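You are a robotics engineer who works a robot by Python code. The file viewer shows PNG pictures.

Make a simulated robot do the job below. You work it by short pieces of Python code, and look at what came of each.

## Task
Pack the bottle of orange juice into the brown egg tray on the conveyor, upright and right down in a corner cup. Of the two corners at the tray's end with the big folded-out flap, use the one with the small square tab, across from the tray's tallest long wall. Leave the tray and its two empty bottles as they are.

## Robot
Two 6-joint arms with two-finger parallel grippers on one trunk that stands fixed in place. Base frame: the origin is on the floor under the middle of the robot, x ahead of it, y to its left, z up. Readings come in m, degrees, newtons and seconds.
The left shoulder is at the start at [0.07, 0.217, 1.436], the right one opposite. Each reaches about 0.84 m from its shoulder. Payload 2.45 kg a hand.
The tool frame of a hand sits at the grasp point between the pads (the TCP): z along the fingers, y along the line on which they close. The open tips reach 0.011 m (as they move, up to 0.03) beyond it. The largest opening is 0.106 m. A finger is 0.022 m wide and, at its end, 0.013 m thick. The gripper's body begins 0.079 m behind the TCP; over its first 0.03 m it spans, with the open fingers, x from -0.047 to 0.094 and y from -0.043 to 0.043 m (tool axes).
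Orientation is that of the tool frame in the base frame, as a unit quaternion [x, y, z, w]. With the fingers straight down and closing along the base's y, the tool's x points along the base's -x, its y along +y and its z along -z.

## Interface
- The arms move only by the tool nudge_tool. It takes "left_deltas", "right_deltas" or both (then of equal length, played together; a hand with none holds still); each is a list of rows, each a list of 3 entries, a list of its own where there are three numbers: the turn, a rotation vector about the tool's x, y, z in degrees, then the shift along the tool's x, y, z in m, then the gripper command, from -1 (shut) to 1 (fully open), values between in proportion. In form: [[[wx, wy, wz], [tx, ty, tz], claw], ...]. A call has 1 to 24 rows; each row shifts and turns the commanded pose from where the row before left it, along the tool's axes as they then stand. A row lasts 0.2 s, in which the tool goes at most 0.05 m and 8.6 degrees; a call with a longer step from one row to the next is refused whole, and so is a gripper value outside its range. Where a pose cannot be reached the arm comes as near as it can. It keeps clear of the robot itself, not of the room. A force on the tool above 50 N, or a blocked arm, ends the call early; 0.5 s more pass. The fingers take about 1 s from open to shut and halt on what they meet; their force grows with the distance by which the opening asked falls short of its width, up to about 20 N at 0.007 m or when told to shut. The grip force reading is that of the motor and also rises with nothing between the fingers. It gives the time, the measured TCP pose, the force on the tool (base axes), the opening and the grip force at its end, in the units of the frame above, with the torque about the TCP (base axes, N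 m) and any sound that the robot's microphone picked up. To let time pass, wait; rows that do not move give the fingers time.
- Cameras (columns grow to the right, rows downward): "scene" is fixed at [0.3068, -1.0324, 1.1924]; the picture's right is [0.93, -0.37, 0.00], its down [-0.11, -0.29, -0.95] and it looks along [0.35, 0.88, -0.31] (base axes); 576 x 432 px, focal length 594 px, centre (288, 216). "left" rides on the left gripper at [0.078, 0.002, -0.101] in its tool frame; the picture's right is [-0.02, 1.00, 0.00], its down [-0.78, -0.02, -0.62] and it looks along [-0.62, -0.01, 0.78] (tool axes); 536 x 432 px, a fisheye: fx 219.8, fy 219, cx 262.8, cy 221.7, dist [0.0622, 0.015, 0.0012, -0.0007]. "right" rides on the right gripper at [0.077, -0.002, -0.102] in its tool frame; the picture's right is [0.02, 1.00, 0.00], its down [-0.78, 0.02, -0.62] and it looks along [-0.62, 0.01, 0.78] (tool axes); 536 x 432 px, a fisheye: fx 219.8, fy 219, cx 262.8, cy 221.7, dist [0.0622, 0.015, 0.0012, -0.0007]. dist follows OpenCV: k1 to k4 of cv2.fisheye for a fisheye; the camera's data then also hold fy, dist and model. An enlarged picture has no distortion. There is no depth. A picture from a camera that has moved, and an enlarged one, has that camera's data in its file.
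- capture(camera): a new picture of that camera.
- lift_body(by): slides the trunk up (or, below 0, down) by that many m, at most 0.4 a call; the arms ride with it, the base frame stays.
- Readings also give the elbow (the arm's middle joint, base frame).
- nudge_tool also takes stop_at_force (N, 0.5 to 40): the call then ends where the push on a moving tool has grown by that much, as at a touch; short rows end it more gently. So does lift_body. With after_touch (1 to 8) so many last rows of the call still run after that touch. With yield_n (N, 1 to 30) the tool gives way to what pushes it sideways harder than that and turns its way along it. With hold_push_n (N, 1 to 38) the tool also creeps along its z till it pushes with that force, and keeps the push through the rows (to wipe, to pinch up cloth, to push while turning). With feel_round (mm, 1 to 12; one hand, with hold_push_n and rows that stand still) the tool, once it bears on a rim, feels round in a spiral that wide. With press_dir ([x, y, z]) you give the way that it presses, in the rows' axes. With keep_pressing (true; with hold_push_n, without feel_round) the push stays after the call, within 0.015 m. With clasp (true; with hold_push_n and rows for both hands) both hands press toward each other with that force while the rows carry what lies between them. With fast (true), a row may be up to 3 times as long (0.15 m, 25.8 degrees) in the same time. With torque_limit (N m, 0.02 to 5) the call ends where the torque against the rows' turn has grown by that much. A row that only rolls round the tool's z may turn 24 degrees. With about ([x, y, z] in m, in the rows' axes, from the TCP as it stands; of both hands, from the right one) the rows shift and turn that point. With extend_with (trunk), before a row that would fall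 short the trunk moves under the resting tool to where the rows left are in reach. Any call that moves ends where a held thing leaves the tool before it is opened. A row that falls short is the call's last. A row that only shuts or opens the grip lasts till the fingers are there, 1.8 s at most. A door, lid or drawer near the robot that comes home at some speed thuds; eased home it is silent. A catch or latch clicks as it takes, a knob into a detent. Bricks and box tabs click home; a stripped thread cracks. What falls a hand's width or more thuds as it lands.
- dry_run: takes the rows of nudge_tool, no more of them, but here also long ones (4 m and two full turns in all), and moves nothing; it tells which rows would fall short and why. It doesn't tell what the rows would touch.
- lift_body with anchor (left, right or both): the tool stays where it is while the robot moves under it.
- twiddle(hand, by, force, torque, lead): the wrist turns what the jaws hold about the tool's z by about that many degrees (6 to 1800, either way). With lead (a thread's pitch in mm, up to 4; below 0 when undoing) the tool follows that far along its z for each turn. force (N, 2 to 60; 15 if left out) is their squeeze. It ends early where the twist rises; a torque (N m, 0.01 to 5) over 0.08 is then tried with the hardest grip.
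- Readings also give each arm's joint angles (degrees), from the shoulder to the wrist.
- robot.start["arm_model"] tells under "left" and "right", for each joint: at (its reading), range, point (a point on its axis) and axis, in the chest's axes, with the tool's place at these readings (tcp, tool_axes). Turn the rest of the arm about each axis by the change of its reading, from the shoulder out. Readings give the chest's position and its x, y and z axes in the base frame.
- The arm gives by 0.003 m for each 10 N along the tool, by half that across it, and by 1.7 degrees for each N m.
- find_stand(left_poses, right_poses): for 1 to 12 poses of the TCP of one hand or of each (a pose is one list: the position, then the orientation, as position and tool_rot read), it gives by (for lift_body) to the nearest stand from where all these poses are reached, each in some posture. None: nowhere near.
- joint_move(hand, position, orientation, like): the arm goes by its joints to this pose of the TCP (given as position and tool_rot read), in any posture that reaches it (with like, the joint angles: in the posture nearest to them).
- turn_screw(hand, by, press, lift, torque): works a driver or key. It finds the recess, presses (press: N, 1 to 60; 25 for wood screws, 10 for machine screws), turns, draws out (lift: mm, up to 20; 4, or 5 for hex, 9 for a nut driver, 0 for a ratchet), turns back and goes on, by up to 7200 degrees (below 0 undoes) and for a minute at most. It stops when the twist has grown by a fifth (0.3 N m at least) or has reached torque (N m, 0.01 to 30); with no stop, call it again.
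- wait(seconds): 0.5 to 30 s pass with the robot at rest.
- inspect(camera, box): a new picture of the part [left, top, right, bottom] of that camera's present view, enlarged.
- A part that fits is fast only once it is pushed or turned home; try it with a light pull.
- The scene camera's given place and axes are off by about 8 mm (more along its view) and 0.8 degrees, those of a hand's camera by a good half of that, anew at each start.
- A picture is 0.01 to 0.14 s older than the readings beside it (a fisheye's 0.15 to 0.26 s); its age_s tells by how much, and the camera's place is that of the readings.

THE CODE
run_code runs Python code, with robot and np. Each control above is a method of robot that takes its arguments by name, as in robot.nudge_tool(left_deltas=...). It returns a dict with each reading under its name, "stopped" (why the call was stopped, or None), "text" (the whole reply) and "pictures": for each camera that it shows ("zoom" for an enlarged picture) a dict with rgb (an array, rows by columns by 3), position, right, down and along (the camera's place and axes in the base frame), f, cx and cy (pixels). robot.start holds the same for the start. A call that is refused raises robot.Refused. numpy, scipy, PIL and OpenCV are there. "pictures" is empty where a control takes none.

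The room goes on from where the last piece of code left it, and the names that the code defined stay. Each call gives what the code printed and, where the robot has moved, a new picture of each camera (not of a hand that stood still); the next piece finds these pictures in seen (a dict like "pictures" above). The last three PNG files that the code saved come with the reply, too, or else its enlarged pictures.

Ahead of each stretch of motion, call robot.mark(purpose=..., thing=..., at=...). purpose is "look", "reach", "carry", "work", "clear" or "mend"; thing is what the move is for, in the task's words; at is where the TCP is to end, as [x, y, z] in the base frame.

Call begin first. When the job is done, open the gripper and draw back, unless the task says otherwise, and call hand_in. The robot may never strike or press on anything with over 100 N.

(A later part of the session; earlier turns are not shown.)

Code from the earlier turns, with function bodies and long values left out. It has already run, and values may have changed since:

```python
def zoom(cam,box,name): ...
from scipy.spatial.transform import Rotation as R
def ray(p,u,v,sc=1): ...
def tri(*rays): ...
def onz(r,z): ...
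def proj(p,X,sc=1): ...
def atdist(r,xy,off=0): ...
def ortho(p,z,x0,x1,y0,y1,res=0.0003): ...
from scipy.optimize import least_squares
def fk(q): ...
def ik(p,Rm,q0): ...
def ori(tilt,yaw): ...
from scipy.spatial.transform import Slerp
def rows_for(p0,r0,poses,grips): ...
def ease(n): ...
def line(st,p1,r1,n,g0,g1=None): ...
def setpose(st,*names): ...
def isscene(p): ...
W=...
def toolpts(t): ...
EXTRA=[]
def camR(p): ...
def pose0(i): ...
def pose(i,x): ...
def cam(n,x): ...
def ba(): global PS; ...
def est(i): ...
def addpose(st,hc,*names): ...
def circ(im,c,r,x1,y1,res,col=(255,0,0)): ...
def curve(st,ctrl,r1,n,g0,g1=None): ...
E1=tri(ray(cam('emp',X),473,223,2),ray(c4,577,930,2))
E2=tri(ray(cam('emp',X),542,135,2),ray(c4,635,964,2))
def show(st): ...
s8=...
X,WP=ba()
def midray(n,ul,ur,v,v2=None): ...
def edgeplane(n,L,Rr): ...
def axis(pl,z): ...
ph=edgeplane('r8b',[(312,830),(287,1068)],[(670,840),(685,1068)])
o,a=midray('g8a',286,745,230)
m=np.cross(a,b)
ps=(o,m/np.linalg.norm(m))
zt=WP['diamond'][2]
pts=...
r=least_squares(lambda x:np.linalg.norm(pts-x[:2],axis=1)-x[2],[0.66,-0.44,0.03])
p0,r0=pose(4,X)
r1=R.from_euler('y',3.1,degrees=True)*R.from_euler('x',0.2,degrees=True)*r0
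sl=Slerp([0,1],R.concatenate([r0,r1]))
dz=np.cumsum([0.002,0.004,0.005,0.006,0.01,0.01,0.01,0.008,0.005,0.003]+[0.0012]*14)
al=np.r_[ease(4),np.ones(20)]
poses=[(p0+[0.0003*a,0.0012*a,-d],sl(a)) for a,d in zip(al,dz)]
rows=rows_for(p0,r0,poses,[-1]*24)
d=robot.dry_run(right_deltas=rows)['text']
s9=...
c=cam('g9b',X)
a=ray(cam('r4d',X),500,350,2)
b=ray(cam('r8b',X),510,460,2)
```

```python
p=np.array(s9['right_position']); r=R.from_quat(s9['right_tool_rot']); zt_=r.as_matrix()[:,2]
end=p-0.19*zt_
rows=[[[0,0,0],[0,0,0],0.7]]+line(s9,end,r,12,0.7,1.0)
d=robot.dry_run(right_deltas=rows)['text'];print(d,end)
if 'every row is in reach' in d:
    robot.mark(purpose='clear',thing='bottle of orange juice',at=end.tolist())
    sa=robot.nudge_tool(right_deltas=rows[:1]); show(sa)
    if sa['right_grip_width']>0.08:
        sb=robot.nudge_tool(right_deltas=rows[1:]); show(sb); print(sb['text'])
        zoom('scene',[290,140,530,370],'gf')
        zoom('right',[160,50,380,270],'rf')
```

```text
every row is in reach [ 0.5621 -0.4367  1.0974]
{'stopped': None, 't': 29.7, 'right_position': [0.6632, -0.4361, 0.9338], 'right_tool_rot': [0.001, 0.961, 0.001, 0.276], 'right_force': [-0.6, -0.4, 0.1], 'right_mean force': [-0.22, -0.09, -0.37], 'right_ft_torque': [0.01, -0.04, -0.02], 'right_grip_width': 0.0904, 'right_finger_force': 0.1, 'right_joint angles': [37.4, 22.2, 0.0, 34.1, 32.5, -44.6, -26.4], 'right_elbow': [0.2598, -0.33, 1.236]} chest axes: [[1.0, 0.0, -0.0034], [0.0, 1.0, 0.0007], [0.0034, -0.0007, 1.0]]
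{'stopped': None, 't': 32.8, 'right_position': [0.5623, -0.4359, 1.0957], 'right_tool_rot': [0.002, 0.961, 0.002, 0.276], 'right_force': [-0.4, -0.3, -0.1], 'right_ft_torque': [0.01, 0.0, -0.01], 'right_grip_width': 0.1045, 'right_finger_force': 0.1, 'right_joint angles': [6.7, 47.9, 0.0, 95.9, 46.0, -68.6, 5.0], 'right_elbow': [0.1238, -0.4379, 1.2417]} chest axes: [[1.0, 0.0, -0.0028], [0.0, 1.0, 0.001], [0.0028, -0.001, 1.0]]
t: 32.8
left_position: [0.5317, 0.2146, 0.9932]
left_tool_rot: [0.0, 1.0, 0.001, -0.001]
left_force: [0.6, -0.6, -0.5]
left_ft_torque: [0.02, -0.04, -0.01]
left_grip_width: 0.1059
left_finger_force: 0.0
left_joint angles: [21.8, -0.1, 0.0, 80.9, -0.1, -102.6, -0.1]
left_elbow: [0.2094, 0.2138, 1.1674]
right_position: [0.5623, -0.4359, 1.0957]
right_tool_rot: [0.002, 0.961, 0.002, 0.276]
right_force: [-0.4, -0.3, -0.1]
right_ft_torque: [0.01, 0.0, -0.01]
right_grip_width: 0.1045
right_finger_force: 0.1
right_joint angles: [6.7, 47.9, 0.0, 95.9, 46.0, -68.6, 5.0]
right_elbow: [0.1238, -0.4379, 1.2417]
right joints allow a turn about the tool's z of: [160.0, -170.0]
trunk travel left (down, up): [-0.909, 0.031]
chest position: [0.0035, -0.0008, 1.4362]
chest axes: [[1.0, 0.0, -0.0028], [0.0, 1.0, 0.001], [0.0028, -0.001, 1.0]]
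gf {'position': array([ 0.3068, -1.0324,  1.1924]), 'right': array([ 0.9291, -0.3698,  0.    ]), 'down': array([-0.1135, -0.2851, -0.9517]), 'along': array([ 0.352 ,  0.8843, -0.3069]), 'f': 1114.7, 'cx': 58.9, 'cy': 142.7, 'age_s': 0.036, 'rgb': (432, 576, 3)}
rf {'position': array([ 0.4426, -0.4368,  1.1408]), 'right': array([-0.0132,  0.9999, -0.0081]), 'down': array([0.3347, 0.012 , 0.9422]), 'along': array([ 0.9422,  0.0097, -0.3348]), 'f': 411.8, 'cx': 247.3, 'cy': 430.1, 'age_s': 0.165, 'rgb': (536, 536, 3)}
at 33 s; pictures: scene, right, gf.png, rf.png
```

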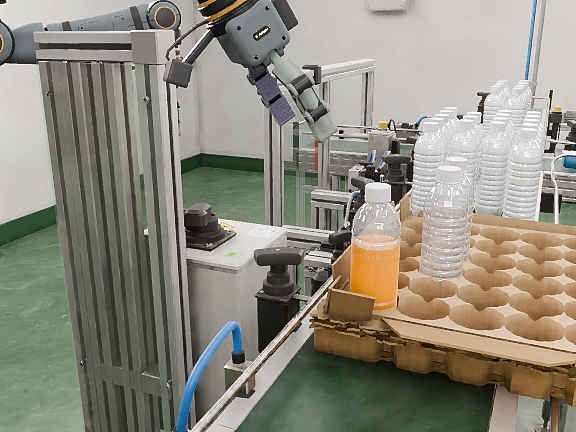

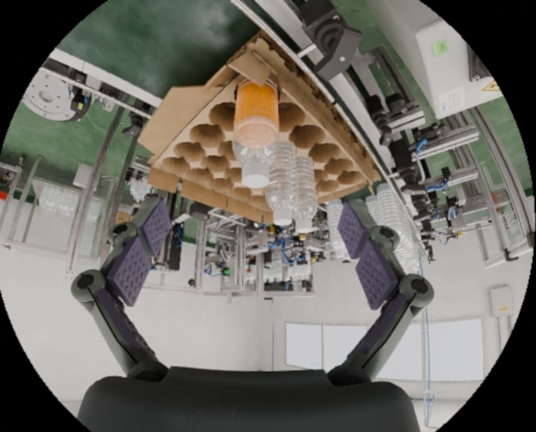

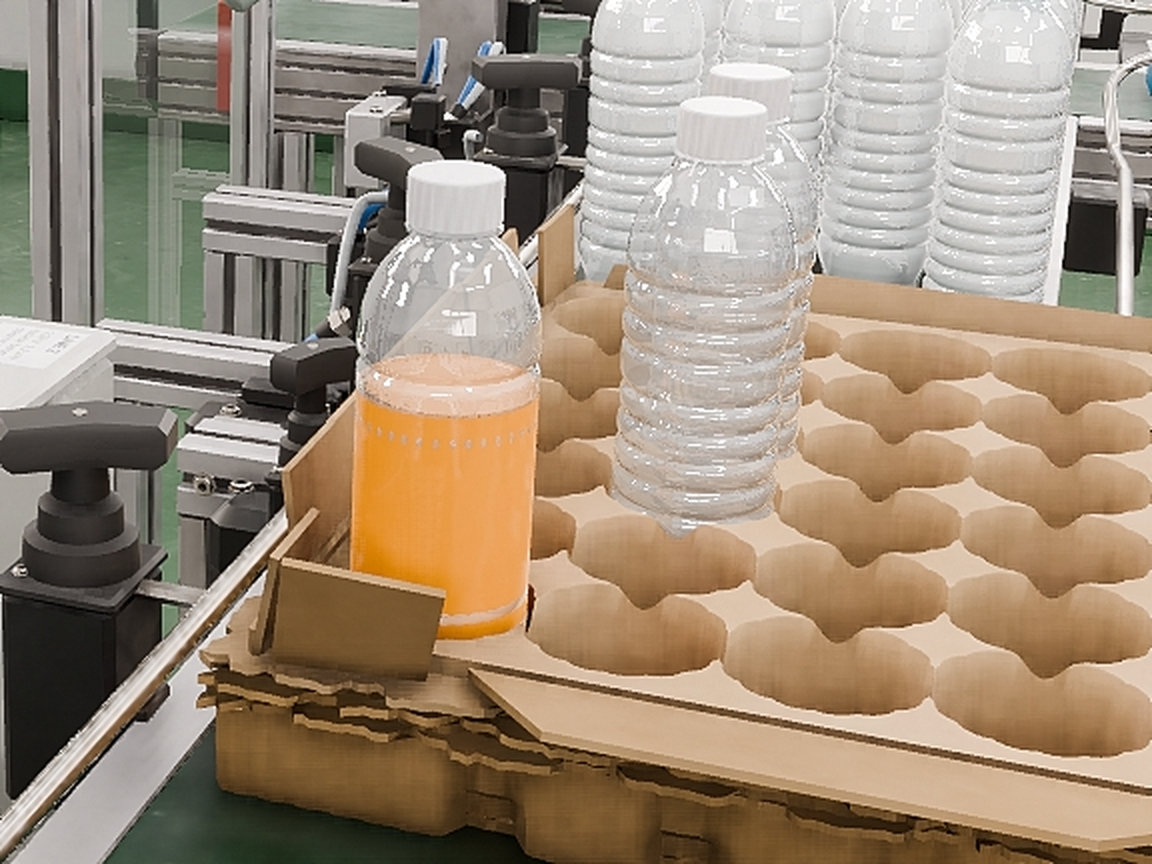

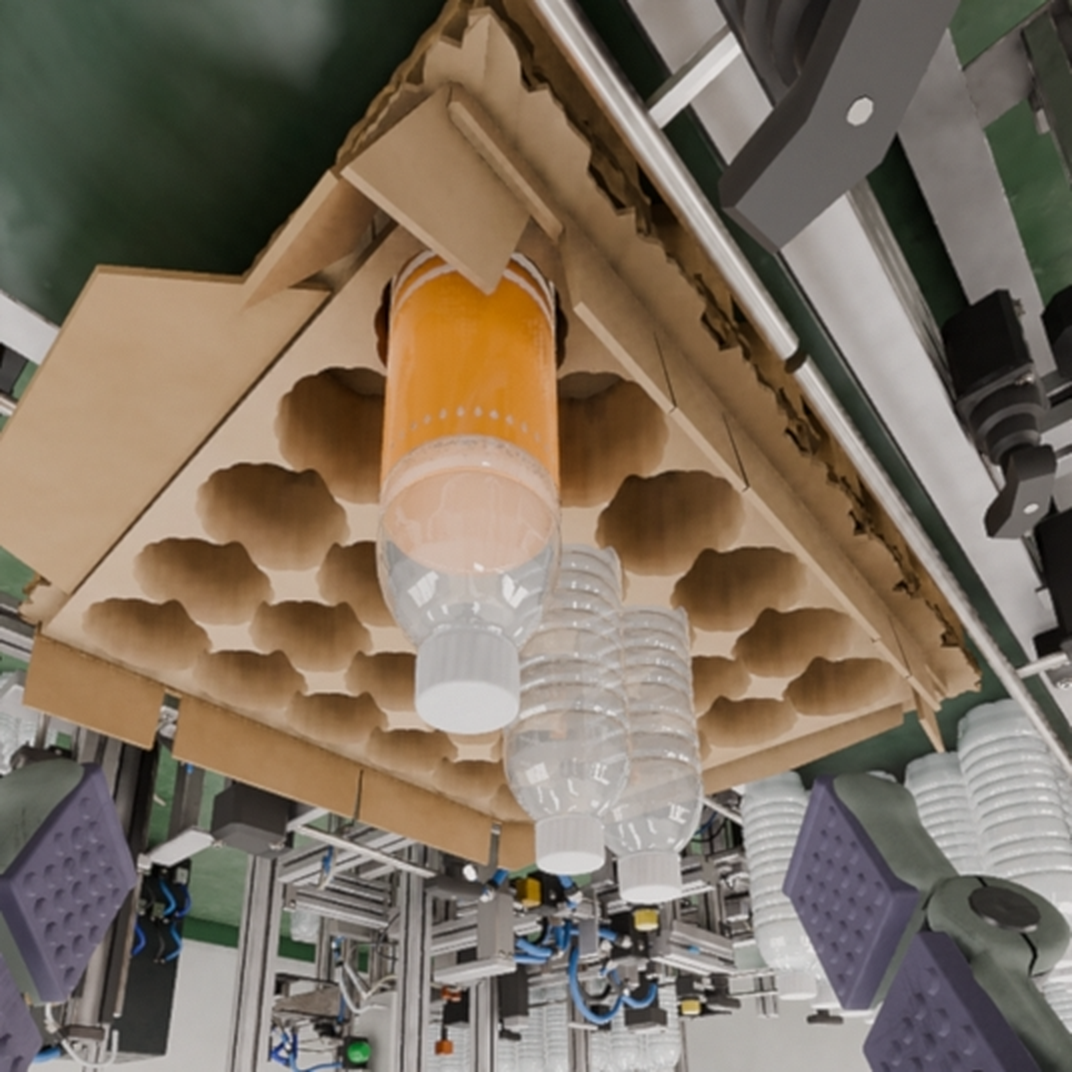

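```python
addpose(sb,'rf')
W['capF']=[('gf',457,172),('rf',467,705)]; W['e1']=[('gf',723,106),('rf',570,863)]; W['e2']=[('gf',751,72),('rf',650,894)]
W['screw'].append(('rf',860,111)); W['slit1F']=[('gf',327,422),('rf',673,410)]
W['farwall']=[('b',121,782),('r4c',80,799),('rf',23,704)]
import io,contextlib
with contextlib.redirect_stdout(io.StringIO()): X,WP=ba()
for k in('capF','e1','e2','slit1','slit1F','farwall'): print(k,WP[k])
print(E1[0],E2[0])
```

```text
capF [ 0.6624 -0.4367  1.0096]
e1 [ 0.7975 -0.3922  1.01  ]
e2 [ 0.8437 -0.347   1.0095]
slit1 [ 0.6551 -0.3704  0.9015]
slit1F [ 0.6536 -0.3705  0.9022]
farwall [ 0.8439 -0.6794  0.9067]
[ 0.7981 -0.3916  1.0099] [ 0.8445 -0.3457  1.01  ]
at 33 s; pictures: none, as the robot has not moved
```

Request:
hand_in()

```text
Handed in.
```

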